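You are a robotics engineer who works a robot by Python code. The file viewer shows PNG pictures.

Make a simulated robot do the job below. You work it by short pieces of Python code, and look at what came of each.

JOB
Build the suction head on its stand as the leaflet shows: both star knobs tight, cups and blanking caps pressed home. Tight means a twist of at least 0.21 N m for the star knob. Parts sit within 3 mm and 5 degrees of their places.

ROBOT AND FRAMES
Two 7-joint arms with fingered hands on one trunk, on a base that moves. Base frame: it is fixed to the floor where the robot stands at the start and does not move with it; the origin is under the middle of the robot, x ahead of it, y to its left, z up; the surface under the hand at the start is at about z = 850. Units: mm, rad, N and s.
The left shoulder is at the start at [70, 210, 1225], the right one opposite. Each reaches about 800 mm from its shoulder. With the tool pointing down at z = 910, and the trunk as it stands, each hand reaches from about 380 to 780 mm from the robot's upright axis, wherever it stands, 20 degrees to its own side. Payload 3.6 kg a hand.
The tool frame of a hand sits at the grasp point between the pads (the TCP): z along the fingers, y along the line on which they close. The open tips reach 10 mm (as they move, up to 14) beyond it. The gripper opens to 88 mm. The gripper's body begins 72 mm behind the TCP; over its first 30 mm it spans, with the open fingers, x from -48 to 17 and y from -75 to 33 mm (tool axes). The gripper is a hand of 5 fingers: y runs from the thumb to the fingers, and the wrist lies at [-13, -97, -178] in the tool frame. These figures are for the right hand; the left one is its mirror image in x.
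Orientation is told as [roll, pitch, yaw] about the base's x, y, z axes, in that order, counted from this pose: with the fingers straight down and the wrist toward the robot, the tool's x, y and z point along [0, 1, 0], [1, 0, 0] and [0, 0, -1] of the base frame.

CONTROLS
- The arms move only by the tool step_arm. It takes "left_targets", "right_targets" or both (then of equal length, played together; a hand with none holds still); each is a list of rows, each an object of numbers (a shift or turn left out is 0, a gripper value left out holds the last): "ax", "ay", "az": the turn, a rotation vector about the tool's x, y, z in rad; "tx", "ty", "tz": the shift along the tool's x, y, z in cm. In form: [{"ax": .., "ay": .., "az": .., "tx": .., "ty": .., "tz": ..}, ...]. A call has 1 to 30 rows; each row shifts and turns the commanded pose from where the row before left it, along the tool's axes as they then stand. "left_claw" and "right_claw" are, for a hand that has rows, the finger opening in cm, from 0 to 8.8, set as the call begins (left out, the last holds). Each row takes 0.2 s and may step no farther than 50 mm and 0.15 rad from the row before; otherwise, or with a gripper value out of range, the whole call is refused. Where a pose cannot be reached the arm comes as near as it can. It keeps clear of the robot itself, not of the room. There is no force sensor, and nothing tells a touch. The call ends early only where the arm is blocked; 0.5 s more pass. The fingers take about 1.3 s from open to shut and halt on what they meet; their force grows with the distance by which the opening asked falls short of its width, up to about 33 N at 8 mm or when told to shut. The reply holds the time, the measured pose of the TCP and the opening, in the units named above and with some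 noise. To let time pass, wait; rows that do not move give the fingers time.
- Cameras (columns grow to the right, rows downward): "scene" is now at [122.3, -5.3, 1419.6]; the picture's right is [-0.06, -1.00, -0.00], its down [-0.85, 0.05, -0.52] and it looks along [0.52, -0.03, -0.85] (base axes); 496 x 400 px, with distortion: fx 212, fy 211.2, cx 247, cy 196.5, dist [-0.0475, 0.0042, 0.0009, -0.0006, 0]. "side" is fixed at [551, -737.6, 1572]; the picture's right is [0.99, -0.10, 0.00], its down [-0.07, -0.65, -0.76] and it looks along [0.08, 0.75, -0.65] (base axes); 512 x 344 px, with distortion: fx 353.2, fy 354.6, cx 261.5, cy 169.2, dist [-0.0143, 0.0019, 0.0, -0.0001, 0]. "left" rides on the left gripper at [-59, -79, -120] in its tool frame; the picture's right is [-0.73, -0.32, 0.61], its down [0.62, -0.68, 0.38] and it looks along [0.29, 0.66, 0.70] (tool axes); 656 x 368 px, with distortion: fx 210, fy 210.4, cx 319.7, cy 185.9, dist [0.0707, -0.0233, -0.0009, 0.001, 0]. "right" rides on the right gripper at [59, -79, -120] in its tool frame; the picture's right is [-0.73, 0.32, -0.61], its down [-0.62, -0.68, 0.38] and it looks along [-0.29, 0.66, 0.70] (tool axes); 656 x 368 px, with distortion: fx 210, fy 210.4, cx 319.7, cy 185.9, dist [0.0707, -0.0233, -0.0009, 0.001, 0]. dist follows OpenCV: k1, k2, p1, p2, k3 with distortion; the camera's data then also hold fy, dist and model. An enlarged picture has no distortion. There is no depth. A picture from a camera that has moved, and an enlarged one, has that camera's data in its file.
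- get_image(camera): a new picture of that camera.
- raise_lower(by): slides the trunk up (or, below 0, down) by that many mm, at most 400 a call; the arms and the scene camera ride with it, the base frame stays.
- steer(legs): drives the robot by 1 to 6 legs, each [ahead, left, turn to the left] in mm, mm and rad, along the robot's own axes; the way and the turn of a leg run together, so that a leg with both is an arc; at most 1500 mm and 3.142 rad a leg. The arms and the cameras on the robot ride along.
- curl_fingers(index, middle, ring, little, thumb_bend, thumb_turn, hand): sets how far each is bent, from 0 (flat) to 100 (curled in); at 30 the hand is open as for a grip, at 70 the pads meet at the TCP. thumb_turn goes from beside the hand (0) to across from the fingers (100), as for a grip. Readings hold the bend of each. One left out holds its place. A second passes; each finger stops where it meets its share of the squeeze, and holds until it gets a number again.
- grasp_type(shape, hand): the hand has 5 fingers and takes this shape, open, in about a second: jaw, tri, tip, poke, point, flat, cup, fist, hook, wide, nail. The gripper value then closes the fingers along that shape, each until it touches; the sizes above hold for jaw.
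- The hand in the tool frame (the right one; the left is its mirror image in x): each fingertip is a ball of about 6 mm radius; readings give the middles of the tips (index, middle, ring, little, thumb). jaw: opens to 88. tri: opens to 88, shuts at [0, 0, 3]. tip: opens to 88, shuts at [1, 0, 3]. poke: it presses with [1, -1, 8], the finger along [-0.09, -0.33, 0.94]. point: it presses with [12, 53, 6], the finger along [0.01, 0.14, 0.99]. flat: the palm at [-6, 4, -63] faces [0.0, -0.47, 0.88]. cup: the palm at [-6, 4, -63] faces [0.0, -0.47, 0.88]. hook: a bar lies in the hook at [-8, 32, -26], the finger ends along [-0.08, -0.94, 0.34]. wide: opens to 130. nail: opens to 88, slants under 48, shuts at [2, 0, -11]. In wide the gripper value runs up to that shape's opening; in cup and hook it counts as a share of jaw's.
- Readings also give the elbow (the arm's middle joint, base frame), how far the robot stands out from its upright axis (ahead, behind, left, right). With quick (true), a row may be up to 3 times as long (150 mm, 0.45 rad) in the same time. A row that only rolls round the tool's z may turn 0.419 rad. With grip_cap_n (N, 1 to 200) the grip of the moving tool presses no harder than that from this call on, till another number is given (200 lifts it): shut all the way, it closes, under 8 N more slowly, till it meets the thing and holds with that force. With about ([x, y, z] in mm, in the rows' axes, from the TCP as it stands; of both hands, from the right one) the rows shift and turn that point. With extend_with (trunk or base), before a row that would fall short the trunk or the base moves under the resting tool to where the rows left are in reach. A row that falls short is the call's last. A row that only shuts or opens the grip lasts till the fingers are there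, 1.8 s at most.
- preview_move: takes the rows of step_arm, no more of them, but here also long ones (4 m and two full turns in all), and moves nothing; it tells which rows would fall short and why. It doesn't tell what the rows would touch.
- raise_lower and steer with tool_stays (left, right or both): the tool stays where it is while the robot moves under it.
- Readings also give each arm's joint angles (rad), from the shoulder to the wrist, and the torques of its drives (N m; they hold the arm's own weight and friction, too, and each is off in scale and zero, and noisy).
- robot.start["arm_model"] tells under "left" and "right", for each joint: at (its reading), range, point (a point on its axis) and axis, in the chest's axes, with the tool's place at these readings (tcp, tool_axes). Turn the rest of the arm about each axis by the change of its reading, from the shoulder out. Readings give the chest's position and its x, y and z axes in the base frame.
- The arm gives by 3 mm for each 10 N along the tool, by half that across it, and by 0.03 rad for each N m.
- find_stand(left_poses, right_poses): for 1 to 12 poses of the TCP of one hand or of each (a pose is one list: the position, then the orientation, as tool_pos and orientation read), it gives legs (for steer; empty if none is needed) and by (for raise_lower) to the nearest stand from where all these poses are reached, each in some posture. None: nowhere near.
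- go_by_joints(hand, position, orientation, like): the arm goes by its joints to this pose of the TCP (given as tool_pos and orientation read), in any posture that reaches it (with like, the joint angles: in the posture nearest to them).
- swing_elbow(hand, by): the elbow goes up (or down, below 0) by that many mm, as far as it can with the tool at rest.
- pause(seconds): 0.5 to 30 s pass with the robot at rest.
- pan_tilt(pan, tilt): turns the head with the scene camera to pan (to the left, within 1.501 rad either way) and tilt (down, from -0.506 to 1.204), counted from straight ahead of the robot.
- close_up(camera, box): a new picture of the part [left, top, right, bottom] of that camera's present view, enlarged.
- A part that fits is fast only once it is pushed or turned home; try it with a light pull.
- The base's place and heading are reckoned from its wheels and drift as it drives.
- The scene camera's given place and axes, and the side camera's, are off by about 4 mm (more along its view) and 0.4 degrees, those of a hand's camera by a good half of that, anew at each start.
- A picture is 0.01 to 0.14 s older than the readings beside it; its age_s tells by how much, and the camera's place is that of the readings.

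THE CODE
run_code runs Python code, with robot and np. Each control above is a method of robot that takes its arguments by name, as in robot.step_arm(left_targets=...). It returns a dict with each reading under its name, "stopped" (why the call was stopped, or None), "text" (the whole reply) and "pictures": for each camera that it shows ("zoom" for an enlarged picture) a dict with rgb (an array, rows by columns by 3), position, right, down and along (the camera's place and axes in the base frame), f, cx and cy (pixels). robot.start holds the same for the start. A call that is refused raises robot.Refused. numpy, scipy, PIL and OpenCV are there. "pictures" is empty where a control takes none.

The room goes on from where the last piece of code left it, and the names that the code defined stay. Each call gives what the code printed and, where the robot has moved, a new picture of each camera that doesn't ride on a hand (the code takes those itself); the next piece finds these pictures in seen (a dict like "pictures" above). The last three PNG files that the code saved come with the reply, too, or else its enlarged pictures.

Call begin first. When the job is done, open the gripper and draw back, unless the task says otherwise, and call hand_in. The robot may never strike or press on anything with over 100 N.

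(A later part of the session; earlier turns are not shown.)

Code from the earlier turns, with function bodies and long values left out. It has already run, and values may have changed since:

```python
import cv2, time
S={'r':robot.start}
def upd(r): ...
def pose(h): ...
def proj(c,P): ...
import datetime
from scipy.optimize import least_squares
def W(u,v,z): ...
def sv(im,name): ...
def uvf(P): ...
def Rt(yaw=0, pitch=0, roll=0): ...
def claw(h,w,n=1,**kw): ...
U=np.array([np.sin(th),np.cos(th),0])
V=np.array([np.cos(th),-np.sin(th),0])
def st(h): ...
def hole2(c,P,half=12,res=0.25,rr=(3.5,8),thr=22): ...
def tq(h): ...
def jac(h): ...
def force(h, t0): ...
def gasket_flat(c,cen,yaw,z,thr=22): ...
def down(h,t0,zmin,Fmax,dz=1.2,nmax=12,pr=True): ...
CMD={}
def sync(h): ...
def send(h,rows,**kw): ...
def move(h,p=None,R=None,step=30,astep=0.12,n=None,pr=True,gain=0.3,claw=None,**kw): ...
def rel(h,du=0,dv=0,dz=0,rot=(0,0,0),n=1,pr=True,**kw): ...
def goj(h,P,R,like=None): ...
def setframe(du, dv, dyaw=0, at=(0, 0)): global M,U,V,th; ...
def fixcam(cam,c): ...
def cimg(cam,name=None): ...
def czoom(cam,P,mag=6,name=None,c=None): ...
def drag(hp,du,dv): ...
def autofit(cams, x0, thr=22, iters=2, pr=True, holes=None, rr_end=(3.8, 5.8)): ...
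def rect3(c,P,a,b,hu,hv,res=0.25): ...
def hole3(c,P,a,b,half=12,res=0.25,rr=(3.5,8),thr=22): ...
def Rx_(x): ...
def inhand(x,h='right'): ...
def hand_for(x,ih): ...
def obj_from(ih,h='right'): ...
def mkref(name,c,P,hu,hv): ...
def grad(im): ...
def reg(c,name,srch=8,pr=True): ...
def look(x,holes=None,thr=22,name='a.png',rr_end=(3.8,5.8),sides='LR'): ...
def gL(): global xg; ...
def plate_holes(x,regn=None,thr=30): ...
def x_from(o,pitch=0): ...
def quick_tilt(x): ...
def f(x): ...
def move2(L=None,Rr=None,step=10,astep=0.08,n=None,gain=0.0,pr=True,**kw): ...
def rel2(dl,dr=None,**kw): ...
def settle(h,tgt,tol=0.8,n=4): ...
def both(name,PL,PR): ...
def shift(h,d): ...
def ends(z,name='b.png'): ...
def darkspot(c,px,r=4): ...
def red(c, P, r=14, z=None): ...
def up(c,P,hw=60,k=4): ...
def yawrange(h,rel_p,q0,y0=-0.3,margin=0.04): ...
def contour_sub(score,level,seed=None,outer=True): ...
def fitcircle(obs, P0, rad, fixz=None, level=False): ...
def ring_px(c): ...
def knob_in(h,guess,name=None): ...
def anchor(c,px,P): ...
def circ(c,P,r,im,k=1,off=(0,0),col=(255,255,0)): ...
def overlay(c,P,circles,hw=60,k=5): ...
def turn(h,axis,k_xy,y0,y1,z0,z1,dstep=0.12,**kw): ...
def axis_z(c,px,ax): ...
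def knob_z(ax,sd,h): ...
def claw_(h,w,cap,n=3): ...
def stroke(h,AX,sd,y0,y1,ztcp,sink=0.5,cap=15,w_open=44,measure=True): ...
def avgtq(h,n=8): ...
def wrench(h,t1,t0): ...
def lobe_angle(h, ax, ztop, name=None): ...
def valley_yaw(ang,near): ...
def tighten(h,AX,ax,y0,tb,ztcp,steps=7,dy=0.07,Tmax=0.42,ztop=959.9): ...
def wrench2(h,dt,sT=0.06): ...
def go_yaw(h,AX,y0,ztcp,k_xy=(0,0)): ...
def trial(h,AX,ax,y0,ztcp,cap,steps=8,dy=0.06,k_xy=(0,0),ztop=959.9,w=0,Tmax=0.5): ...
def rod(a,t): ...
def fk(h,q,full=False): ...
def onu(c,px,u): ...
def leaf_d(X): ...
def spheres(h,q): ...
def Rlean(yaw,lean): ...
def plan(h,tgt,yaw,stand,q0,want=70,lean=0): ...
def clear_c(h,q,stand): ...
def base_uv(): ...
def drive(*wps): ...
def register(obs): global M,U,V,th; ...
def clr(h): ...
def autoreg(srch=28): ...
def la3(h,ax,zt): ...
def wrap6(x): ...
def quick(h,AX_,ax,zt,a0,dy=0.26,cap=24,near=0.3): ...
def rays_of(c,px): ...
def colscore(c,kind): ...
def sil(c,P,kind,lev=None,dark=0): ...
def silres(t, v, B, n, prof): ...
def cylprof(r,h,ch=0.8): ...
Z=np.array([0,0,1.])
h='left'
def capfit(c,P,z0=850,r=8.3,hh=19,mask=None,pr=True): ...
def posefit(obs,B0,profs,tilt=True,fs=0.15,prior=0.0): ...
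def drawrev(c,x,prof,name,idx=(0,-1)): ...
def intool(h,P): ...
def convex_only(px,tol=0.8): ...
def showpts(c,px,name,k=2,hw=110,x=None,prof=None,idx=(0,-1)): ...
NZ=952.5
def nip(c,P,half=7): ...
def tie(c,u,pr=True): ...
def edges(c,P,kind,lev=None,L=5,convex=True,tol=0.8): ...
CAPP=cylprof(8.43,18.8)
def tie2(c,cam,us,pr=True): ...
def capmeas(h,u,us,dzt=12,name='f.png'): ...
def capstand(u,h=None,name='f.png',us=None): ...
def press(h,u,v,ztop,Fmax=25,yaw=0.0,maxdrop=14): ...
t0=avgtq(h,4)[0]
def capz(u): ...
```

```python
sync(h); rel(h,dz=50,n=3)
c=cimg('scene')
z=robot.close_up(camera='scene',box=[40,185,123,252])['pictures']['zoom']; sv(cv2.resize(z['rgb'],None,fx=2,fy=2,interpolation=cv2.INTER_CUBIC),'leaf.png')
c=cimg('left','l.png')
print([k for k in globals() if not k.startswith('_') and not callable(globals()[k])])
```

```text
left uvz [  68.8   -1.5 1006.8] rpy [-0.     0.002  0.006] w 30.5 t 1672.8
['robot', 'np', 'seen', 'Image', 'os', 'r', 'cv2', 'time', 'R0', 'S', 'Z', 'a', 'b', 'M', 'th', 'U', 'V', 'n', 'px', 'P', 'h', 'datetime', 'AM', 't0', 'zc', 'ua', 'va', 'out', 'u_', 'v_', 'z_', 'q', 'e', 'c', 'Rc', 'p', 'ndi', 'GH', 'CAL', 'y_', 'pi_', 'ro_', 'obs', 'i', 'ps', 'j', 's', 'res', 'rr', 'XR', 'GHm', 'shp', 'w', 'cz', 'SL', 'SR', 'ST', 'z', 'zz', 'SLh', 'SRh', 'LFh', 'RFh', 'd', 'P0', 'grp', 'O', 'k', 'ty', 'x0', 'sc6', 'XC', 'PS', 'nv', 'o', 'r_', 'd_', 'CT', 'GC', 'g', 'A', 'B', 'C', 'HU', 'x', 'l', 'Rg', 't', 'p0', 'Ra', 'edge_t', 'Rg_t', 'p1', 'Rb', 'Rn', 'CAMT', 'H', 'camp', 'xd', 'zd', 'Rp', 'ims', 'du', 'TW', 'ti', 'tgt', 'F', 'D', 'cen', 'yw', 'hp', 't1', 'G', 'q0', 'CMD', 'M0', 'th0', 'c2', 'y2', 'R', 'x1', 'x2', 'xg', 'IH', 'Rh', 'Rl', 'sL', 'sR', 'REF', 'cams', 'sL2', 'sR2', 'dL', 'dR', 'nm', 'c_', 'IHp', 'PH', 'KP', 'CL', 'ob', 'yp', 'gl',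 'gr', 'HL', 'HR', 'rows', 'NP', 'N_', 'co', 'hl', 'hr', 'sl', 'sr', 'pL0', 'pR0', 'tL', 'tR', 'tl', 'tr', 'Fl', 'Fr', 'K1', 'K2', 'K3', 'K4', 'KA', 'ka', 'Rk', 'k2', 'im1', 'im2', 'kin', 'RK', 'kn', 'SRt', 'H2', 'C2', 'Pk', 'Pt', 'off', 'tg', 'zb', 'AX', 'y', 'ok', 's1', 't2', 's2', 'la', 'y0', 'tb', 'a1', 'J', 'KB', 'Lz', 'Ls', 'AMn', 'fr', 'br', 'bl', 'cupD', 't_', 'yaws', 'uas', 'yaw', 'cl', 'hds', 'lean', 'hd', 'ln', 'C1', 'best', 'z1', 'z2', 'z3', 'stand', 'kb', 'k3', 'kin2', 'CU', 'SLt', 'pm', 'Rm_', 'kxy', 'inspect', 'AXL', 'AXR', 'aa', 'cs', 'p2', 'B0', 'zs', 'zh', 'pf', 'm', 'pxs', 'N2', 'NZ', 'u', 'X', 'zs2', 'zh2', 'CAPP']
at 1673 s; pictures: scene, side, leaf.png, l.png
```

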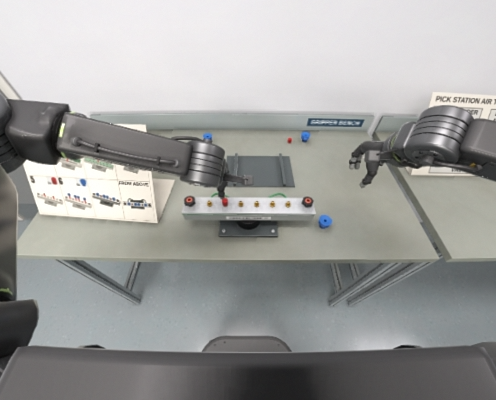

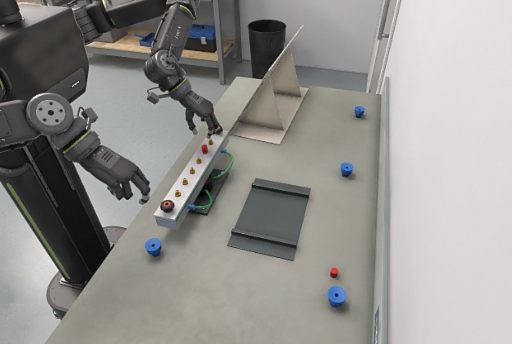

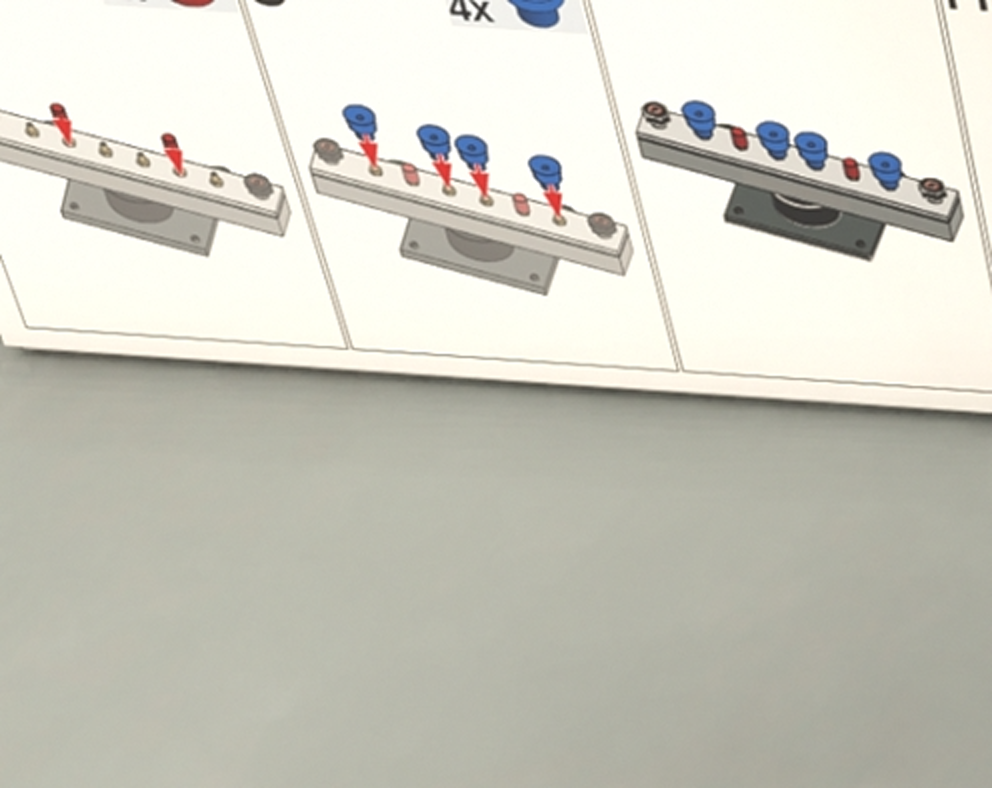

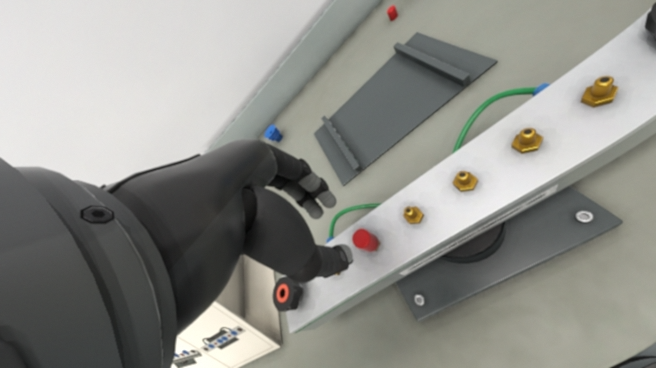

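```python
move(h,W(130,-50,1010),Rt(0.1)); move(h,W(300,-100,1010),Rt(0.2)); move(h,W(520,-100,960),Rt(0.3)); clr(h)
c=cimg(h,'l.png')
```

```text
left uvz [ 130.2  -50.4 1008.9] rpy [-0.001 -0.004  0.09 ] w 30.5 t 1673.8
left uvz [ 300.4  -97.6 1010.4] rpy [0.001 0.    0.196] w 30.5 t 1675.6
left uvz [519.9 -97.6 959. ] rpy [-0.     0.003  0.295] w 30.5 t 1678.5
  clearance 114 18 elbow [ 510. -483. 1189.] [1.887, 1.881, -2.087, 1.976, 1.056, -0.841, 0.578]
at 1678 s; pictures: scene, side, l.png
```

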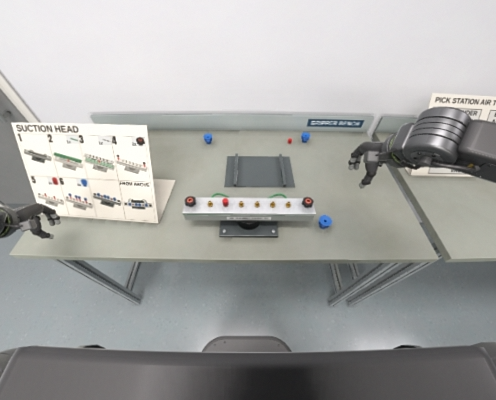

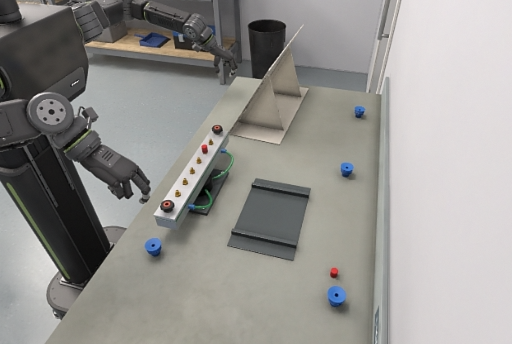

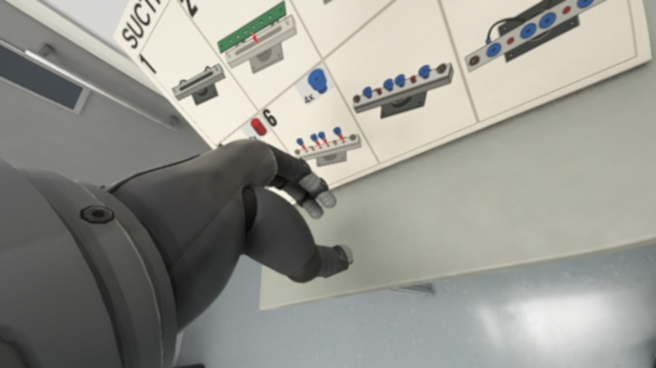

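```python
for nm,box in (('a.png',[348,55,458,117]),('b.png',[262,110,372,172]),('c.png',[240,62,370,140])):
    z=robot.close_up(camera=h,box=box)['pictures']['zoom']; sv(cv2.resize(z['rgb'],None,fx=2,fy=2,interpolation=cv2.INTER_CUBIC),nm)
```

```text
at 1678 s; pictures: a.png, b.png, c.png
```

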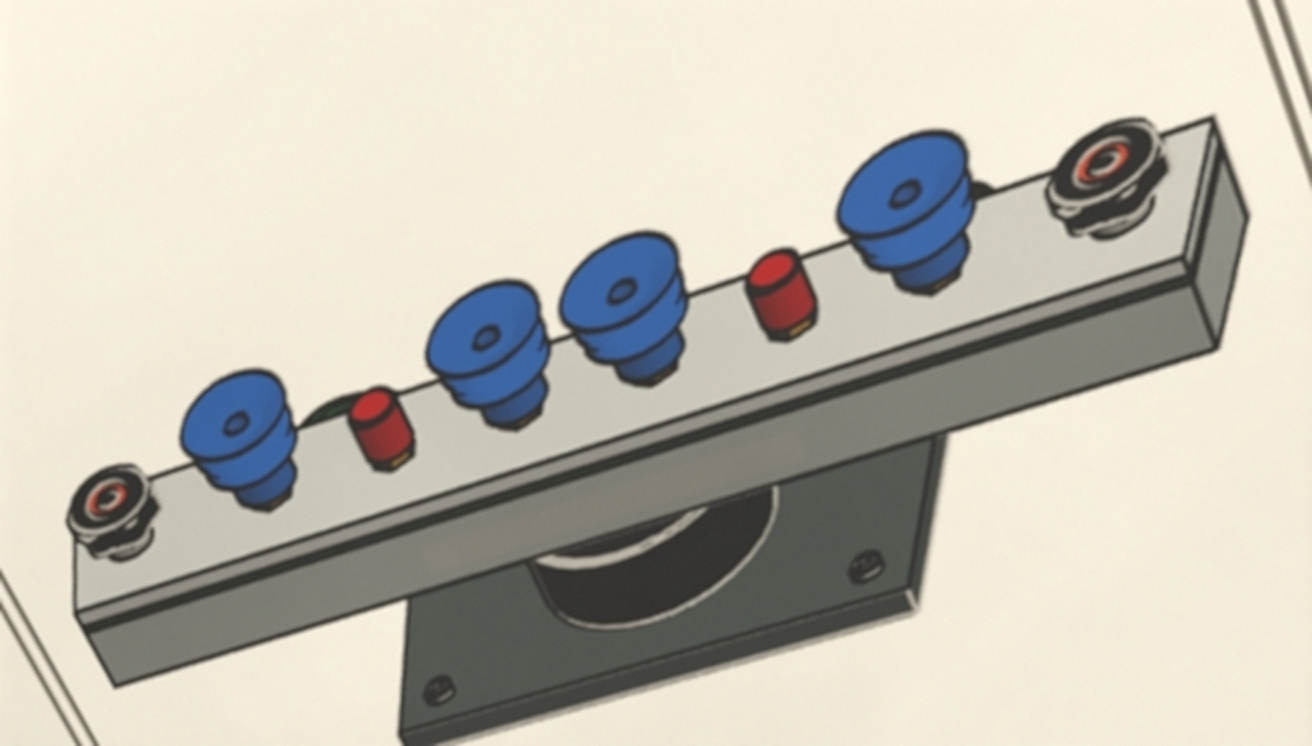

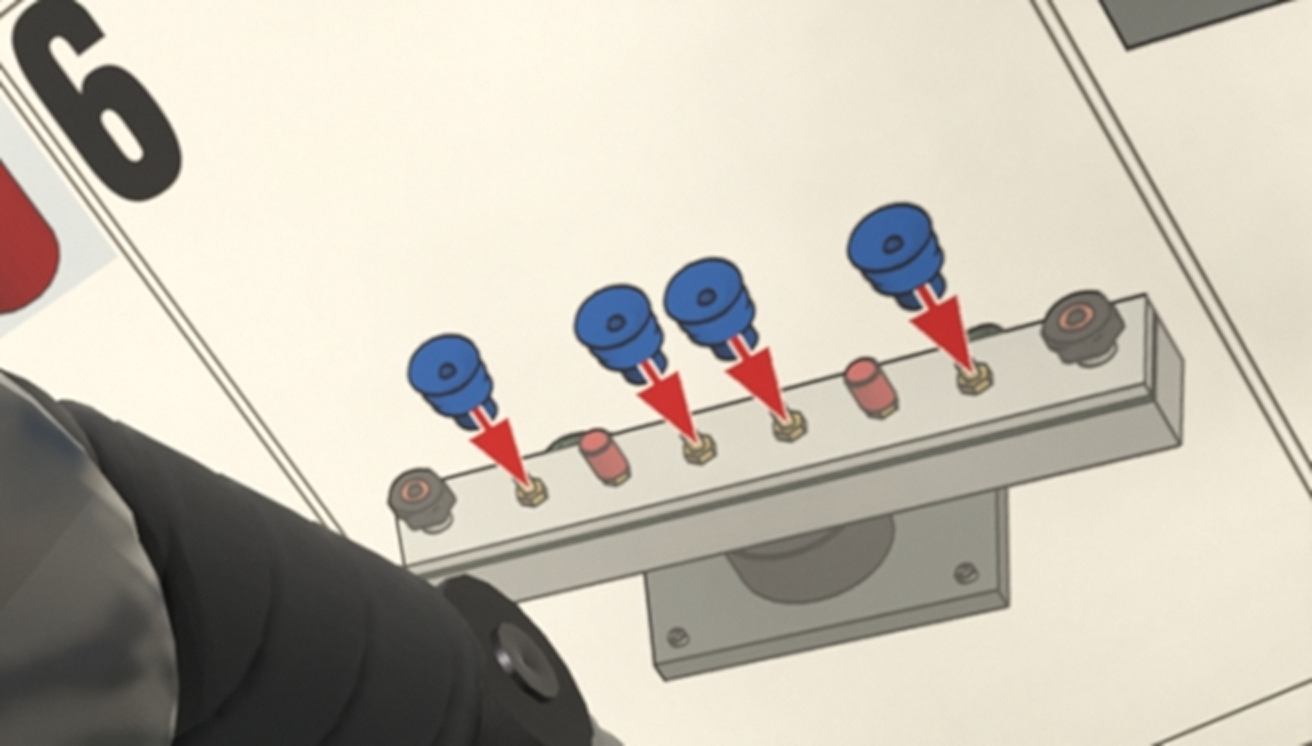

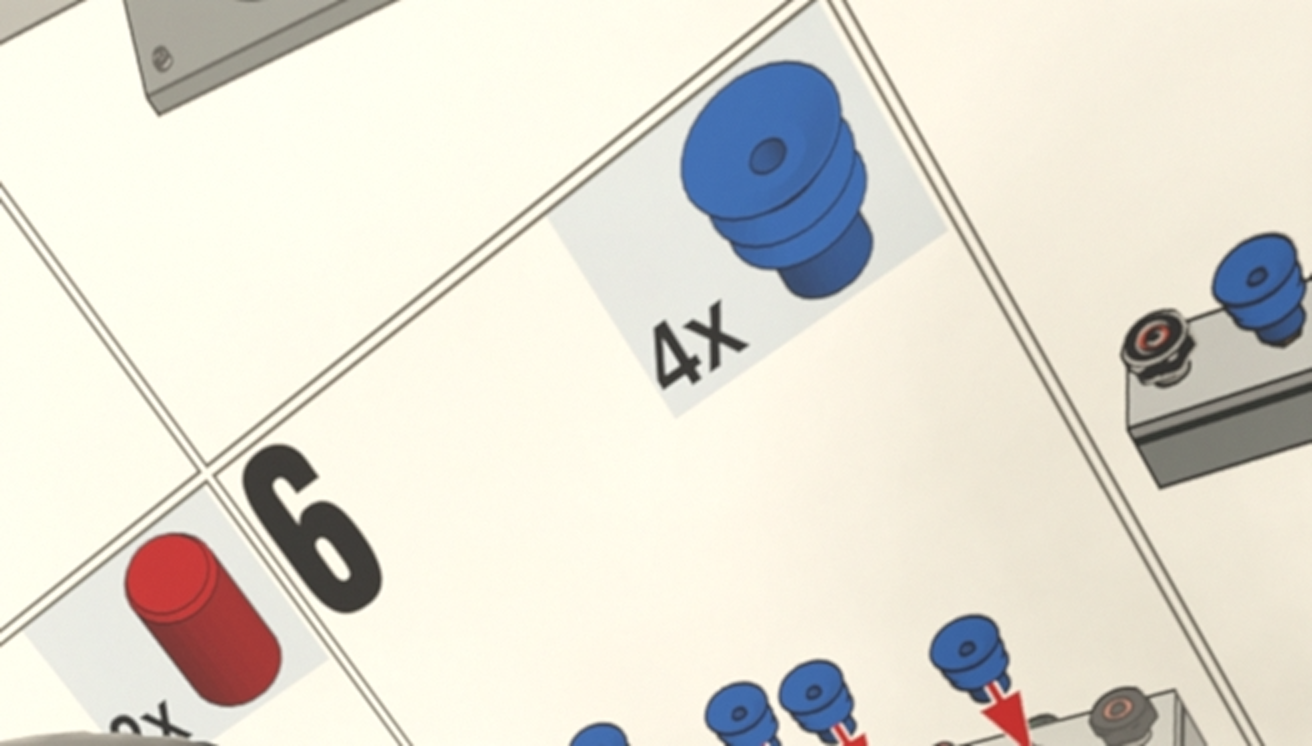

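```python
move(h,W(300,-100,1010),Rt(0.2),pr=False); move(h,W(130,-50,1010),Rt(0.1),pr=False); move(h,W(68,-1,1000),Rt(0),pr=False)
def pulltest(h,u,cap=2,lift=5,zg=953.5,wq=8,meas=capz,yaw=0):
    sync(h); move(h,W(u,-1,zg+20),Rt(yaw),pr=False); move(h,W(u,-1,zg),Rt(yaw),n=4,pr=False); settle(h,[u,-0.7,zg],tol=0.7)
    print('before',meas(u)); claw_(h,wq+12,8,n=3); claw_(h,wq,cap,n=8); t0=avgtq(h,4)[0]; print('gripped',S['r'][h+'_width'],meas(u),np.array(S['r'][h+'_fingertips'])[[0,1,4]].tolist())
    for i in range(lift):
        rel(h,dz=1.0,n=2,pr=False); print('  ',uvf(pose(h)[0]).round(1),force(h,t0),S['r'][h+'_width'],meas(u))
    claw_(h,wq+22,8,n=5); print('after',meas(u))
pulltest(h,68)
```

```text
left uvz [ 67.   -0.7 953.9] rpy [-0.003  0.001 -0.005] w 30.5 t 1689.2
before [941.5    0.13]
gripped 9.3 [941.77   0.41] [[-8.3, 10.8, 4.0], [7.5, 9.9, 3.6], [-0.1, -12.8, 3.7]]
   [ 68.5  -1.5 956.5] [-1.   1.4 -1.3] 9.2 [943.54   0.56]
   [ 69.   -1.5 957. ] [-1.6  0.7 -0.8] 9.1 [944.38   0.58]
   [ 68.9  -0.7 958. ] [-1.5  0.6 -1.1] 9.1 [945.53   0.57]
   [ 68.9  -0.7 958.2] [-1.9  1.8 -3.2] 9.1 [946.     0.62]
   [ 69.1  -0.3 960.5] [-1.7  1.3 -1.7] 9.1 [947.41   0.64]
after [941.67   0.46]
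at 1700 s; pictures: scene, side, 3007_zoom.png, 3010_zoom.png, 3013_zoom.png
```

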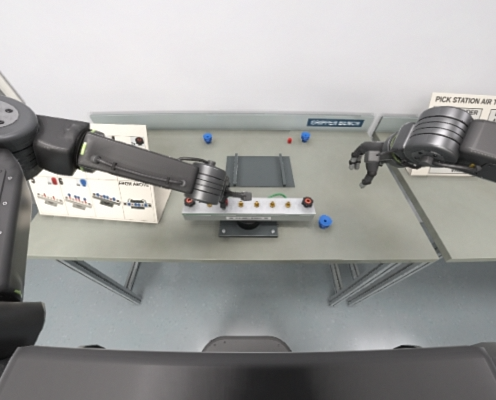

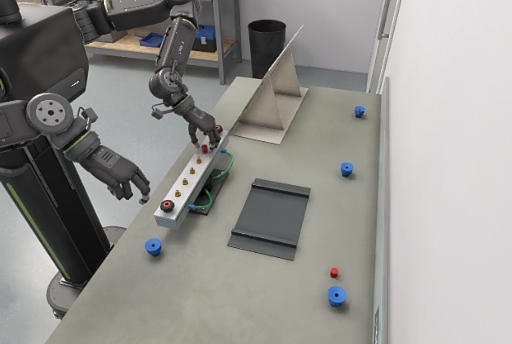

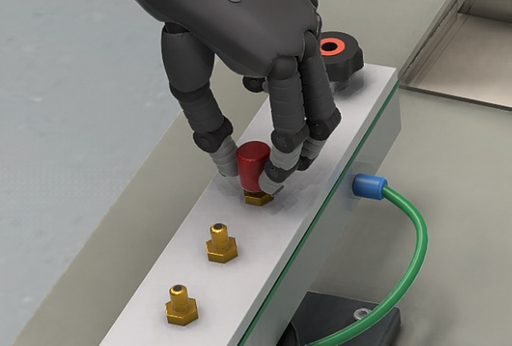

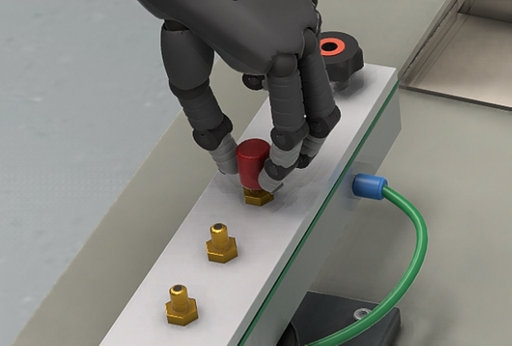

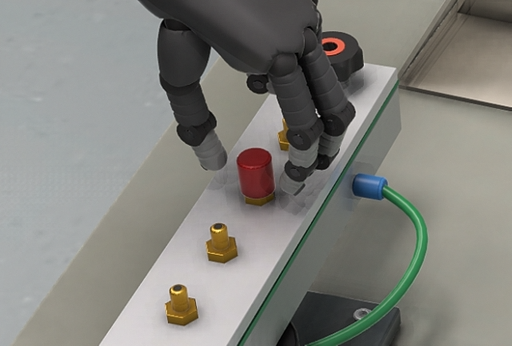

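```python
sync(h); rel(h,dz=50,n=3)
upd(robot.grasp_type(shape='poke',hand=h))
def capb(u):
    # height from the cap's lower edge (top hidden by the finger)
    z=czoom('side',W(u,0,952),6); z=tie2(z,'side',[u-np.sign(u)*45,u+np.sign(u)*45],pr=False); px=edges(z,W(u,0,948),'r',0.24,L=4)
    px=px[px[:,1]>px[:,1].min()+16]; o=rays_of(z,px)
    s=least_squares(lambda x: silres(*o,W(u,x[1],x[0]),(Z+x[2]*V)/np.hypot(1,x[2]),CAPP),[942,0,0],loss='soft_l1',f_scale=0.1); return s.x.round(2)
def press(h,u,v,ztop,Fmax=25,yaw=0.0,maxdrop=14,meas=None,dv=0,dz=2):
    tp=np.array(S['r'][h+'_fingertips'][0]); R=Rt(yaw); off=R@tp
    tg=uvf(W(u,v,ztop+6+4)-off); sync(h); move(h,W(tg[0],tg[1],tg[2]+8),R,pr=False); settle(h,tg,tol=0.7)
    rel(h,dz=-1,n=2,pr=False); t0=avgtq(h,4)[0]; z0=uvf(CMD[h][0])[2]; F=np.zeros(3)
    for i in range(20):
        rel(h,dz=-dz,dv=dv*dz*(F[2]>3),n=2,pr=False); F=force(h,t0); p,Rm=pose(h); tip=uvf(p+Rm@np.array(S['r'][h+'_fingertips'][0]))
        print('  cmd',round(uvf(CMD[h][0])[2]-z0,1),'tcp',uvf(p).round(1),'tip',tip.round(1),'F',F,meas(u) if meas else '')
        if F[2]>Fmax or uvf(CMD[h][0])[2]<z0-3-maxdrop: break
    return F
F=press(h,68.5,1,960.3,Fmax=22,meas=lambda u:capb(68),maxdrop=13)
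rel(h,dz=14,n=4); rel(h,dz=30,n=2); sync(h); print(capz(68),capb(68))
upd(robot.grasp_type(shape='tri',hand=h)); claw_(h,32,8)
pulltest(h,68)
```

```text
left uvz [  68.3    0.3 1010.3] rpy [-0.005  0.001 -0.005] w 27.6 t 1701.5
left uvz [ 69.5  -2.9 972.8] rpy [0.005 0.    0.003] w 0.4 t 1706.7
  cmd -2.0 tcp [ 68.9  -2.3 969.8] tip [ 67.4  -3.2 967.4] F [-0.8  2.4  0.1] [941.92   0.01   0.03]
  cmd -4.0 tcp [ 68.7  -1.8 969.7] tip [ 67.2  -2.7 967.3] F [0.2 0.6 4. ] [941.95   0.13   0.02]
  cmd -6.0 tcp [ 69.1  -2.  969.7] tip [ 67.7  -2.9 967.3] F [-0.   3.   7.8] [941.83   0.03   0.02]
  cmd -8.0 tcp [ 68.4  -1.6 970.5] tip [ 66.1  -3.7 968.2] F [ 0.2  7.4 10.1] [941.69   0.07   0.02]
  cmd -10.0 tcp [ 68.8  -2.1 969.8] tip [ 66.6  -4.2 967.5] F [ 0.4  4.1 13.8] [941.65   0.17   0.02]
  cmd -12.0 tcp [ 68.7  -2.  969.7] tip [ 66.5  -4.  967.4] F [ 0.   7.4 14.9] [941.67   0.15   0.03]
  cmd -14.0 tcp [ 68.8  -1.9 969.6] tip [ 66.6  -3.9 967.3] F [-0.8 10.6 18.6] [941.62   0.15   0.02]
  cmd -16.0 tcp [ 68.8  -2.1 969.7] tip [ 66.6  -4.2 967.4] F [-0.4  8.4 21.3] [941.64   0.15   0.03]
  cmd -18.0 tcp [ 68.7  -2.  969.6] tip [ 66.5  -4.  967.3] F [-1.  12.2 24.9] [941.63   0.19   0.02]
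left uvz [ 69.7  -2.8 970.6] rpy [ 0.003 -0.001  0.003] w 0.4 t 1716.7
left uvz [ 70.5  -1.9 996.4] rpy [0.005 0.    0.002] w 0.4 t 1717.8
[941.55   0.09] [941.69   0.13   0.03]
left uvz [ 67.6  -1.1 953.7] rpy [-0.002  0.005  0.004] w 32.7 t 1724.0
before [941.54   0.17]
gripped 10.2 [941.56   0.1 ] [[-6.8, 10.7, 2.5], [6.5, 11.4, 2.6], [-0.8, -13.2, 2.4]]
   [ 68.1  -1.2 954. ] [-1.5  0.6 -3.6] 10.1 [941.58   0.14]
   [ 67.9  -1.5 953.8] [-0.4  0.3 -1.3] 10.0 [941.58   0.11]
   [ 69.   -0.7 954.5] [-1.5 -2.3 -1.4] 9.8 [941.58   0.1 ]
   [ 69.2  -0.8 954.7] [-1.2  0.7 -4.7] 10.2 [941.58   0.07]
   [ 68.2   1.  957.7] [-0.1 -2.  -2.5] 10.3 [941.58   0.1 ]
after [941.56   0.12]
at 1735 s; pictures: scene, side, 3087_zoom.png, 3090_zoom.png, 3093_zoom.png
```

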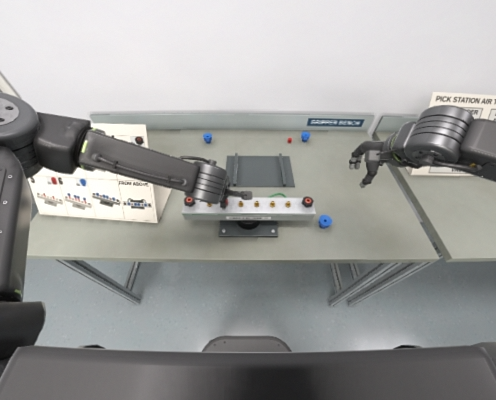

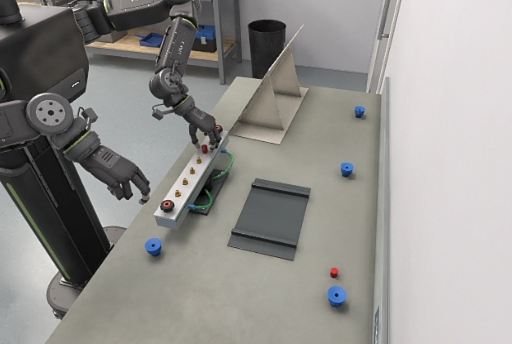

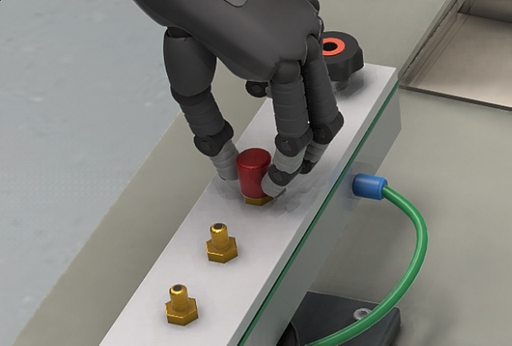

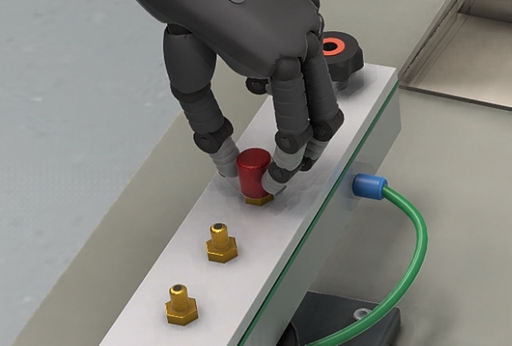

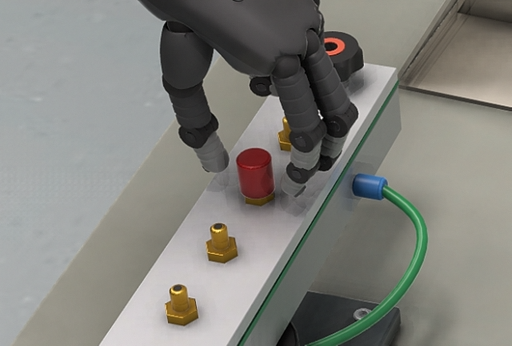

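```python
print(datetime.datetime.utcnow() if hasattr(datetime,'datetime') else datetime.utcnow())
sync(h); rel(h,dz=50,n=3); move(h,W(90,20,1050),Rt(0))
print(capz(68))
drive((0,-325,0)); upd(robot.pan_tilt(pan=0,tilt=1.0)); 
st('left'); st('right'); clr('left')
c=cimg('scene','c.png')
```

```text
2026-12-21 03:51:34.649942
left uvz [  70.3   -0.4 1009.2] rpy [-0.001  0.002 -0.005] w 28.2 t 1736.3
left uvz [  88.5   21.2 1048.6] rpy [-0.002 -0.003 -0.006] w 28.2 t 1737.2
[941.59   0.17]
base [   0.346 -324.74     0.001] chest z 1224.2
left uvz [  84.5  186.6 1050.5] rpy [ 0.    -0.004 -0.008] w 28.2 t 1740.3
right uvz [-265.3  154.6 1077.8] rpy [ 0.005  0.002 -0.003] w 46.6 t 1740.3
  clearance 132 17 elbow [ 363.   -7. 1326.] [2.002, 0.595, -2.051, 2.058, 1.087, -1.141, 1.609]
at 1740 s; pictures: scene, side, c.png
```

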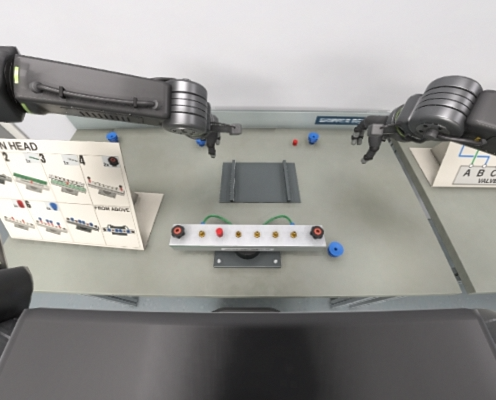

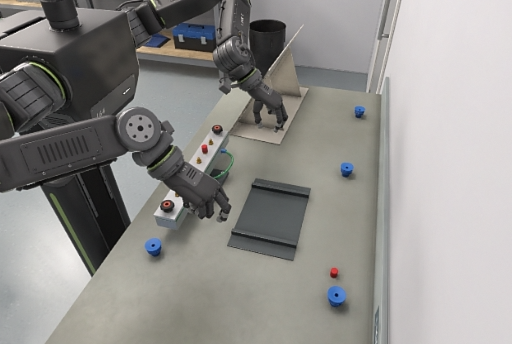

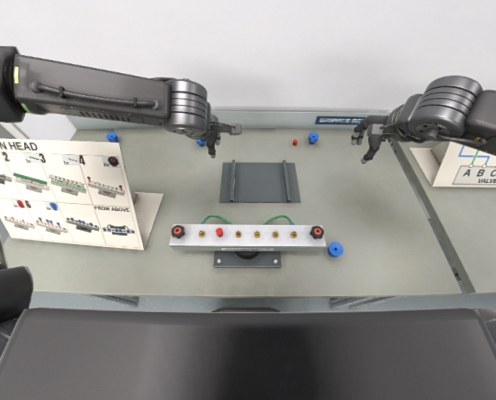

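```python
autoreg()
h='right'; sync(h); claw_(h,32,12)
move(h,W(-182,412,960),Rt(0)); move(h,W(-182,412,900),Rt(0)); clr(h)
def capfit(c,P,L=5):
    o=rays_of(c,edges(c,P,'r',0.22,L=L)); q=uvf(P)
    s=least_squares(lambda x: silres(*o,W(x[0],x[1],850),Z,CAPP),q[:2],loss='cauchy',f_scale=0.15); print('cap',s.x.round(2),'med',np.median(np.abs(s.fun)).round(2)); return s.x
PB=W(-182,414,860)
for cam in ('side',h): p=capfit(czoom(cam,PB,6 if cam=='side' else 5),PB)
c=cimg(h,'r.png')
```

```text
reg LN -0.31 0.49 q 0.94
reg RN -0.46 0.67 q 0.95
shift [ 0.4 -0.5] -0.0012 res [-0.  -0.1  0.   0.1]
reg LN 0.06 0.01 q 0.94
reg RN 0.02 -0.04 q 0.96
shift [-0.  0.] 0.0004 res [-0. -0.  0.  0.]
right uvz [-180.9  412.4  958.3] rpy [-0.002  0.006 -0.002] w 31.5 t 1744.3
right uvz [-180.9  411.9  898.2] rpy [ 0.001  0.005 -0.002] w 31.5 t 1745.5
  clearance 72 17 elbow [-261.   44. 1172.] [1.435, 0.253, -1.962, 0.623, -1.649, 0.632, -2.569]
cap [-182.2   413.54] med 0.04
cap [-183.44  413.31] med 0.07
at 1745 s; pictures: scene, side, r.png
```

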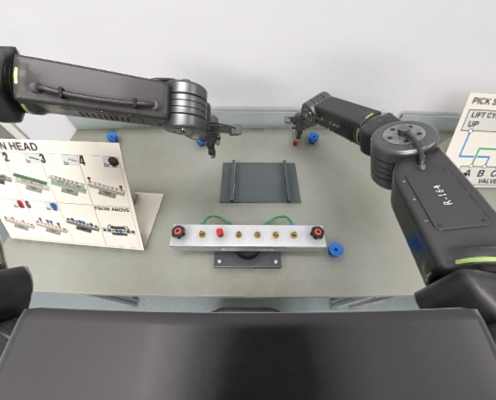

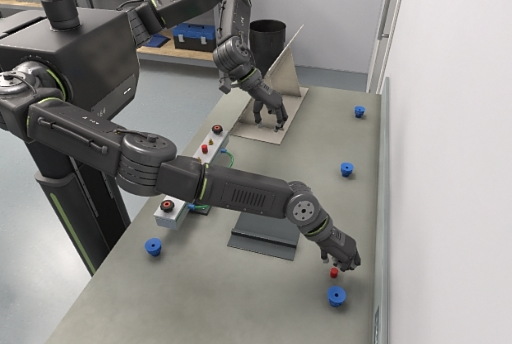

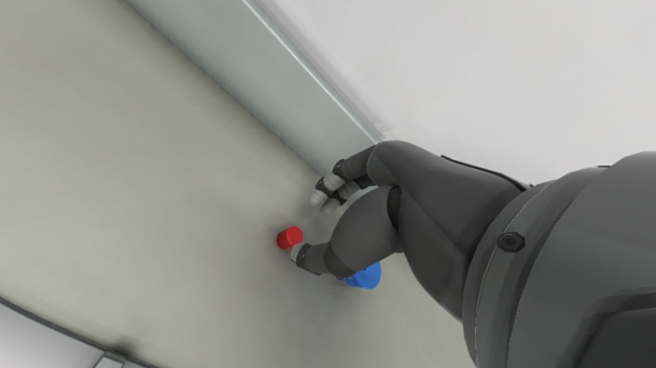

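```python
move(h,W(-182.5,412.6,876),Rt(0)); move(h,W(-182.5,412.6,864),Rt(0),n=3); settle(h,[-182.5,412.6,863.5],tol=0.7,n=5); clr(h)
p=capfit(czoom(h,PB,5),PB); print(intool(h,W(p[0],p[1],860)))
z=czoom('side',PB,6,'s.png')
```

```text
right uvz [-182.8  413.1  876. ] rpy [ 0.001 -0.003  0.002] w 31.5 t 1747.0
right uvz [-183.5  411.6  863.6] rpy [ 0.001 -0.002  0.002] w 31.5 t 1748.2
right uvz [-184.3  413.1  863.8] rpy [ 0.001 -0.003  0.002] w 31.5 t 1751.2
  clearance 74 17 elbow [-240.   39. 1144.] [1.339, 0.188, -1.927, 0.469, -1.613, 0.576, -2.67]
cap [-182.9   412.31] med 0.1
[ 1.38 -0.76  3.8 ]
at 1751 s; pictures: scene, side, s.png
```

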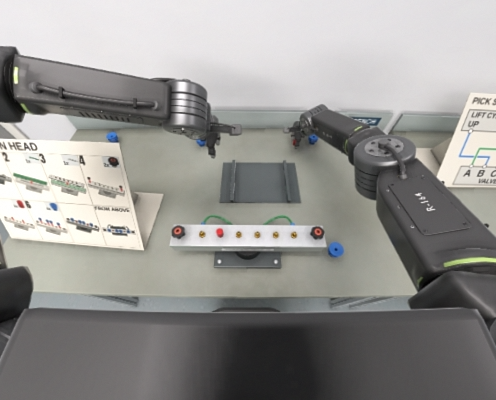

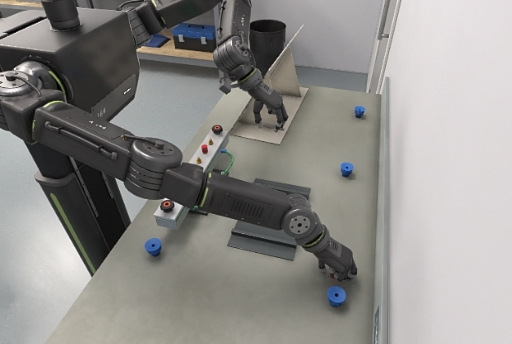

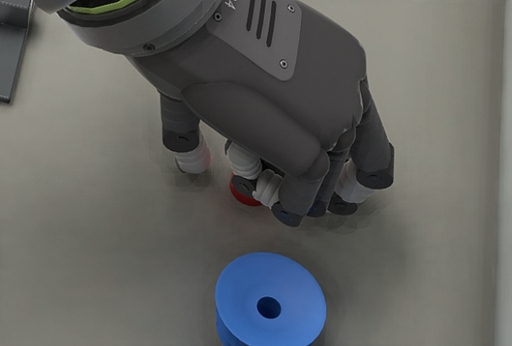

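```python
rel(h,du=1.0,dv=-0.5,n=2)
p=capfit(czoom(h,PB,5),PB); print(intool(h,W(p[0],p[1],860)))
claw(h,19,n=4,grip_cap_n=10); claw(h,11,n=5,grip_cap_n=10); claw(h,7.5,n=4,grip_cap_n=10)
rel(h,dz=8,n=2); rel(h,dz=25,n=3)
p=uvf(pose(h)[0]); B0=W(p[0],p[1],p[2]-13); zh=czoom(h,B0+10*Z,5); px=edges(zh,B0+10*Z,'r',0.24,L=6)
x,m=posefit([rays_of(zh,px)],B0,[CAPP]); print(x.round(3),m,intool(h,W(*x[:3]))); showpts(zh,px,'f.png',k=2,hw=150,x=x,prof=CAPP);
```

```text
right uvz [-180.   411.2  862.5] rpy [ 0.001 -0.003  0.002] w 31.5 t 1752.0
cap [-183.88  413.79] med 0.05
[-3.93  2.57  2.5 ]
right w 20.5 [[7.1, 15.0, 2.8], [-7.8, 16.3, 3.0], [-21.6, -5.6, -46.7], [-31.9, -7.4, -51.8], [-0.7, -15.6, 1.5]] [61.0, 61.0, 95.0, 96.0, 60.0, 100.0]
right w 13.2 [[7.5, 9.9, 3.2], [-7.3, 12.2, 3.1], [-20.9, -5.9, -51.3], [-31.1, -5.8, -56.2], [0.0, -12.0, 2.4]] [67.0, 65.0, 99.0, 100.0, 63.0, 100.0]
right w 10.6 [[6.8, 8.5, 3.2], [-6.9, 10.8, 2.1], [-20.6, -3.9, -54.8], [-30.9, -3.3, -58.3], [-0.3, -10.6, 2.4]] [69.0, 65.0, 100.0, 100.0, 65.0, 100.0]
right uvz [-180.5  411.8  871.6] rpy [ 0.001 -0.003  0.002] w 10.7 t 1757.1
right uvz [-182.9  410.9  895.7] rpy [ 0.001 -0.003  0.002] w 10.7 t 1758.1
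[-185.264  410.939  883.067    0.035    0.021] 0.02677299974552703 [-2.39  0.01 12.63]
at 1758 s; pictures: scene, side, f.png
```

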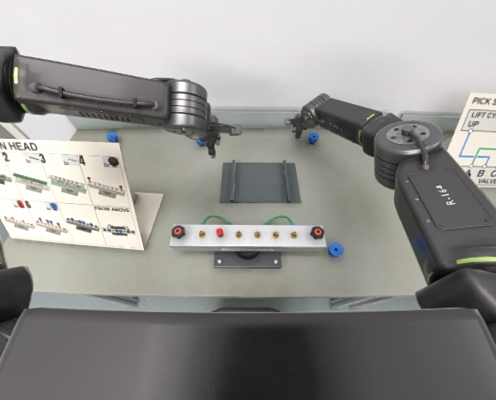

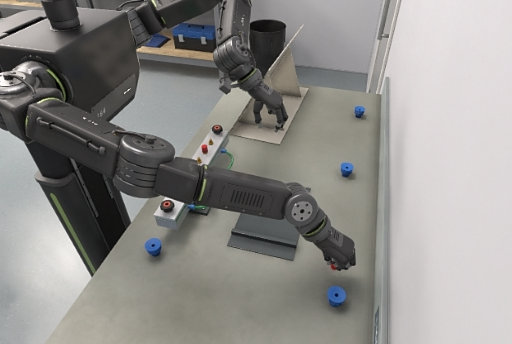

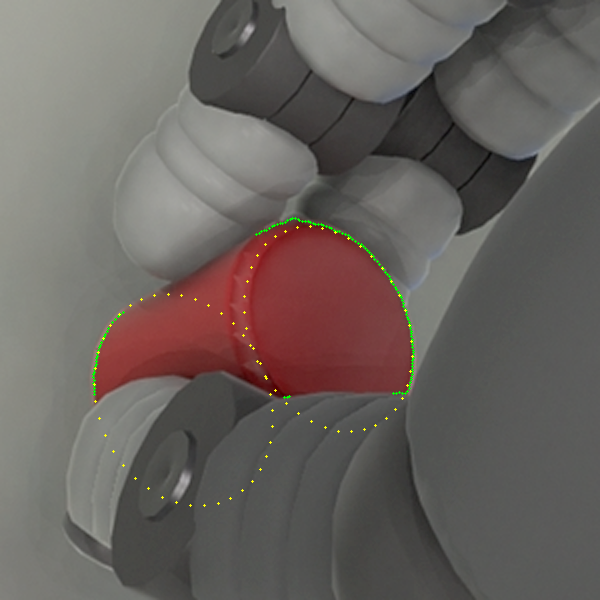

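```python
move(h,W(-180,380,980),Rt(0),pr=False); move(h,W(-150,200,1040),Rt(0))
drive((0,-490,0)); upd(robot.pan_tilt(pan=0,tilt=0.9))
sync('left'); move('left',W(170,60,1080),Rt(0))
autoreg()
sync(h); move(h,W(-66,0,1000),Rt(0),pr=False); move(h,W(-66,0,986),Rt(0),pr=False); settle(h,[-66,0,985]); print(S['r'][h+'_fingertips'])
N5=W(-68,0,NZ)
zs=czoom('side',N5+12*Z,6,'s.png'); zh=czoom(h,N5+10*Z+12*U,3.5,'z.png'); zc=czoom('scene',N5,6,'c.png')
```

```text
right uvz [-148.9  198.3 1041. ] rpy [0.001 0.002 0.   ] w 11.4 t 1762.2
base [  -2.313 -491.441    0.003] chest z 1226.3
left uvz [ 169.9   62.8 1081. ] rpy [-0.001 -0.004 -0.002] w 28.2 t 1766.9
reg LN 0.03 0.01 q 0.97
reg RN 0.18 -0.38 q 0.96
shift [-0.2  0.1] 0.0026 res [ 0.   0.1 -0.  -0.1]
reg LN -0.07 -0.01 q 0.97
reg RN 0.12 -0.08 q 0.96
shift [-0.  0.] 0.0005 res [ 0.   0.1 -0.  -0.1]
right uvz [-65.7   0.6 984.5] rpy [-0.001  0.002  0.002] w 7.5 t 1771.9
[[6.6, 8.3, 3.5], [-7.8, 10.9, 4.5], [-20.2, -3.8, -54.3], [-31.2, -5.4, -59.4], [0.1, -12.2, 3.1]]
at 1772 s; pictures: scene, side, s.png, z.png, c.png
```

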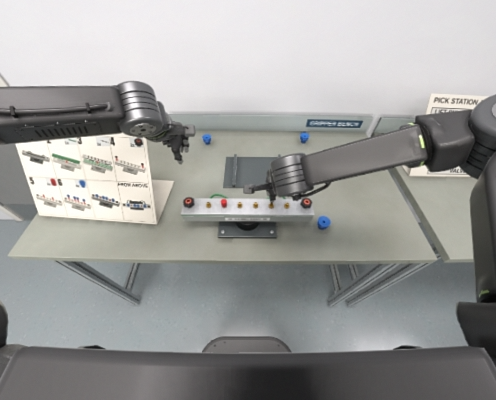

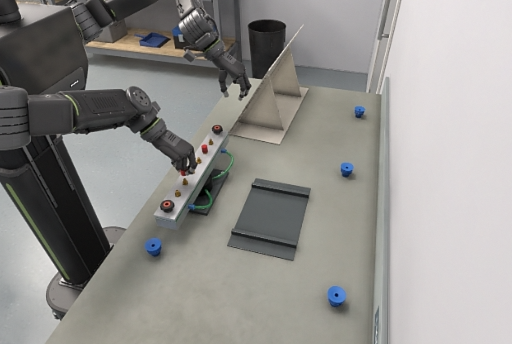

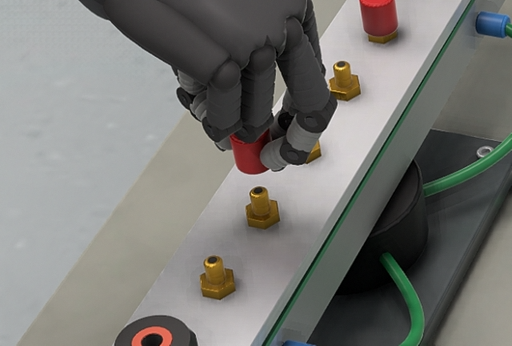

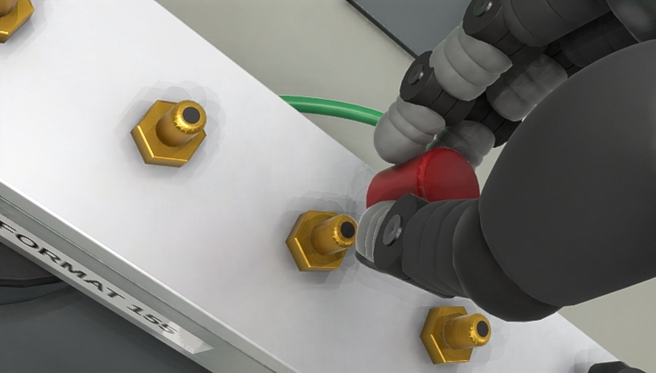

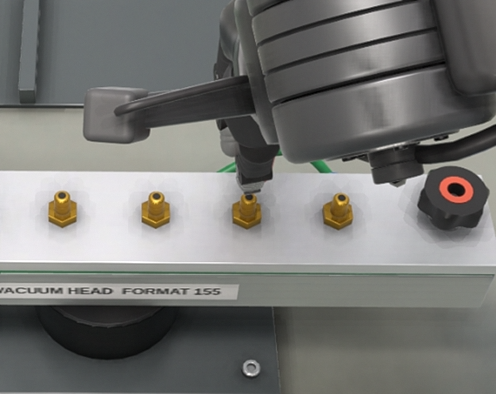

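```python
for nm,c in (('side',zs),('hand',zh)):
    for u in (-23,-68,-113.1):
        px,X,q=nip(c,W(u,0,NZ)); print(nm,u,uvf(X).round(2),round(q))
zs2=tie2(zs,'side',[-68]); zh2=tie2(zh,h,[-68])
p=uvf(pose(h)[0]); B0=W(p[0]-2,p[1],p[2]-12.5)
pxs=[edges(z,B0+6*Z,'r',0.24,L=L) for z,L in ((zs2,4),(zh2,5))]
pxs[0]=pxs[0][pxs[0][:,1]>pxs[0][:,1].min()+10]
ob=[rays_of(z,p) for z,p in zip((zs2,zh2),pxs)]
x,m=posefit(ob,B0,[CAPP]*2); print(x.round(3),m,intool(h,W(*x[:3])))
x2,m=posefit(ob[1:],B0,[CAPP]); print(x2.round(3),m,intool(h,W(*x2[:3])))
sv(np.hstack([showpts(zs2,pxs[0],None,k=5,hw=48,x=x,prof=CAPP),showpts(zh2,pxs[1],None,k=3,hw=80,x=x,prof=CAPP)]),'f.png')
```

```text
side -23 [-22.9   3.7 952.5] 11
side -68 [-67.   -1.8 952.5] 93
side -113.1 [-112.    -1.9  952.5] 113
hand -23 [-23.7   0.2 952.5] 179
hand -68 [-69.2   0.1 952.5] 132
hand -113.1 [-114.9    0.1  952.5] 162
  tie side -68 [ 1.  -1.8] 93
  tie right -68 [-1.2  0.1] 132
[-68.764   2.454 971.348  -0.026  -0.006] 0.031854056213060436 [-3.05  1.83 13.15]
[-69.078   2.534 970.27   -0.059   0.062] 0.05340871242362278 [-3.36  1.91 14.23]
at 1772 s; pictures: f.png
```

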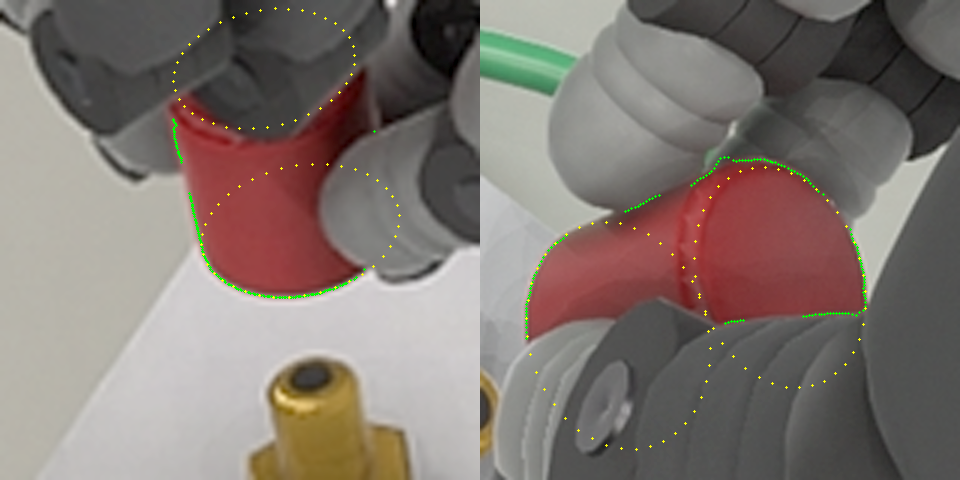

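```python
def tie3(c,cam,us,u,pr=True):
    ds=[]
    for uu in us:
        pp=proj(c,W(uu,0,NZ))
        if not(20<pp[0]<c['rgb'].shape[1]-20 and 20<pp[1]<c['rgb'].shape[0]-20): continue
        px,X,q=nip(c,W(uu,0,NZ)); d=X-W(uu,0,NZ)
        if q>(70 if cam in('side','scene') else 100) and np.linalg.norm(d)<4.3: ds.append((uu,d))
    if not ds: print('  no tie',cam); return c
    uu=np.array([a for a,_ in ds]); D=np.array([b for _,b in ds])
    if len(ds)>1 and cam not in('side','scene'): d=np.array([np.polyval(np.polyfit(uu,D[:,k],1),u) for k in range(3)])
    else: d=D.mean(0)
    c2=dict(c); c2['position']=c['position']-d
    if pr: print('  tie',cam,uu,round(d@U,2),round(d@V,2))
    return c2
def capmeasR(u=-68,us=(-23,-113.1),name='f.png'):
    p=uvf(pose(h)[0]); B0=W(p[0]-2,p[1]+1,p[2]-12.5)
    zs=tie3(czoom('side',B0,6),'side',us,u); zh=tie3(czoom(h,B0+12*U,3),h,us,u)
    pxs=[edges(z,B0+6*Z,'r',0.24,L=L) for z,L in ((zs,4),(zh,4))]; pxs[0]=pxs[0][pxs[0][:,1]>pxs[0][:,1].min()+10]
    ob=[rays_of(z,p) for z,p in zip((zs,zh),pxs)]
    x,m=posefit(ob,B0,[CAPP]*2); print(x.round(3),round(m,3),intool(h,W(*x[:3])))
    sv(np.hstack([showpts(zs,pxs[0],None,k=5,hw=48,x=x,prof=CAPP),showpts(zh,pxs[1],None,k=3,hw=80,x=x,prof=CAPP)]),name); return x
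rel(h,du=0.8,dv=-2.4,dz=-14,n=5)
x=capmeasR()
```

```text
right uvz [-65.2  -0.8 971.1] rpy [-0.001  0.002  0.002] w 8.3 t 1773.5
  tie side [-113.1] 1.1 -1.9
  tie right [-23] -1.9 0.1
[-68.358   1.711 958.039   0.005  -0.074] 0.094 [-3.16  2.48 13.06]
at 1773 s; pictures: scene, side, f.png
```

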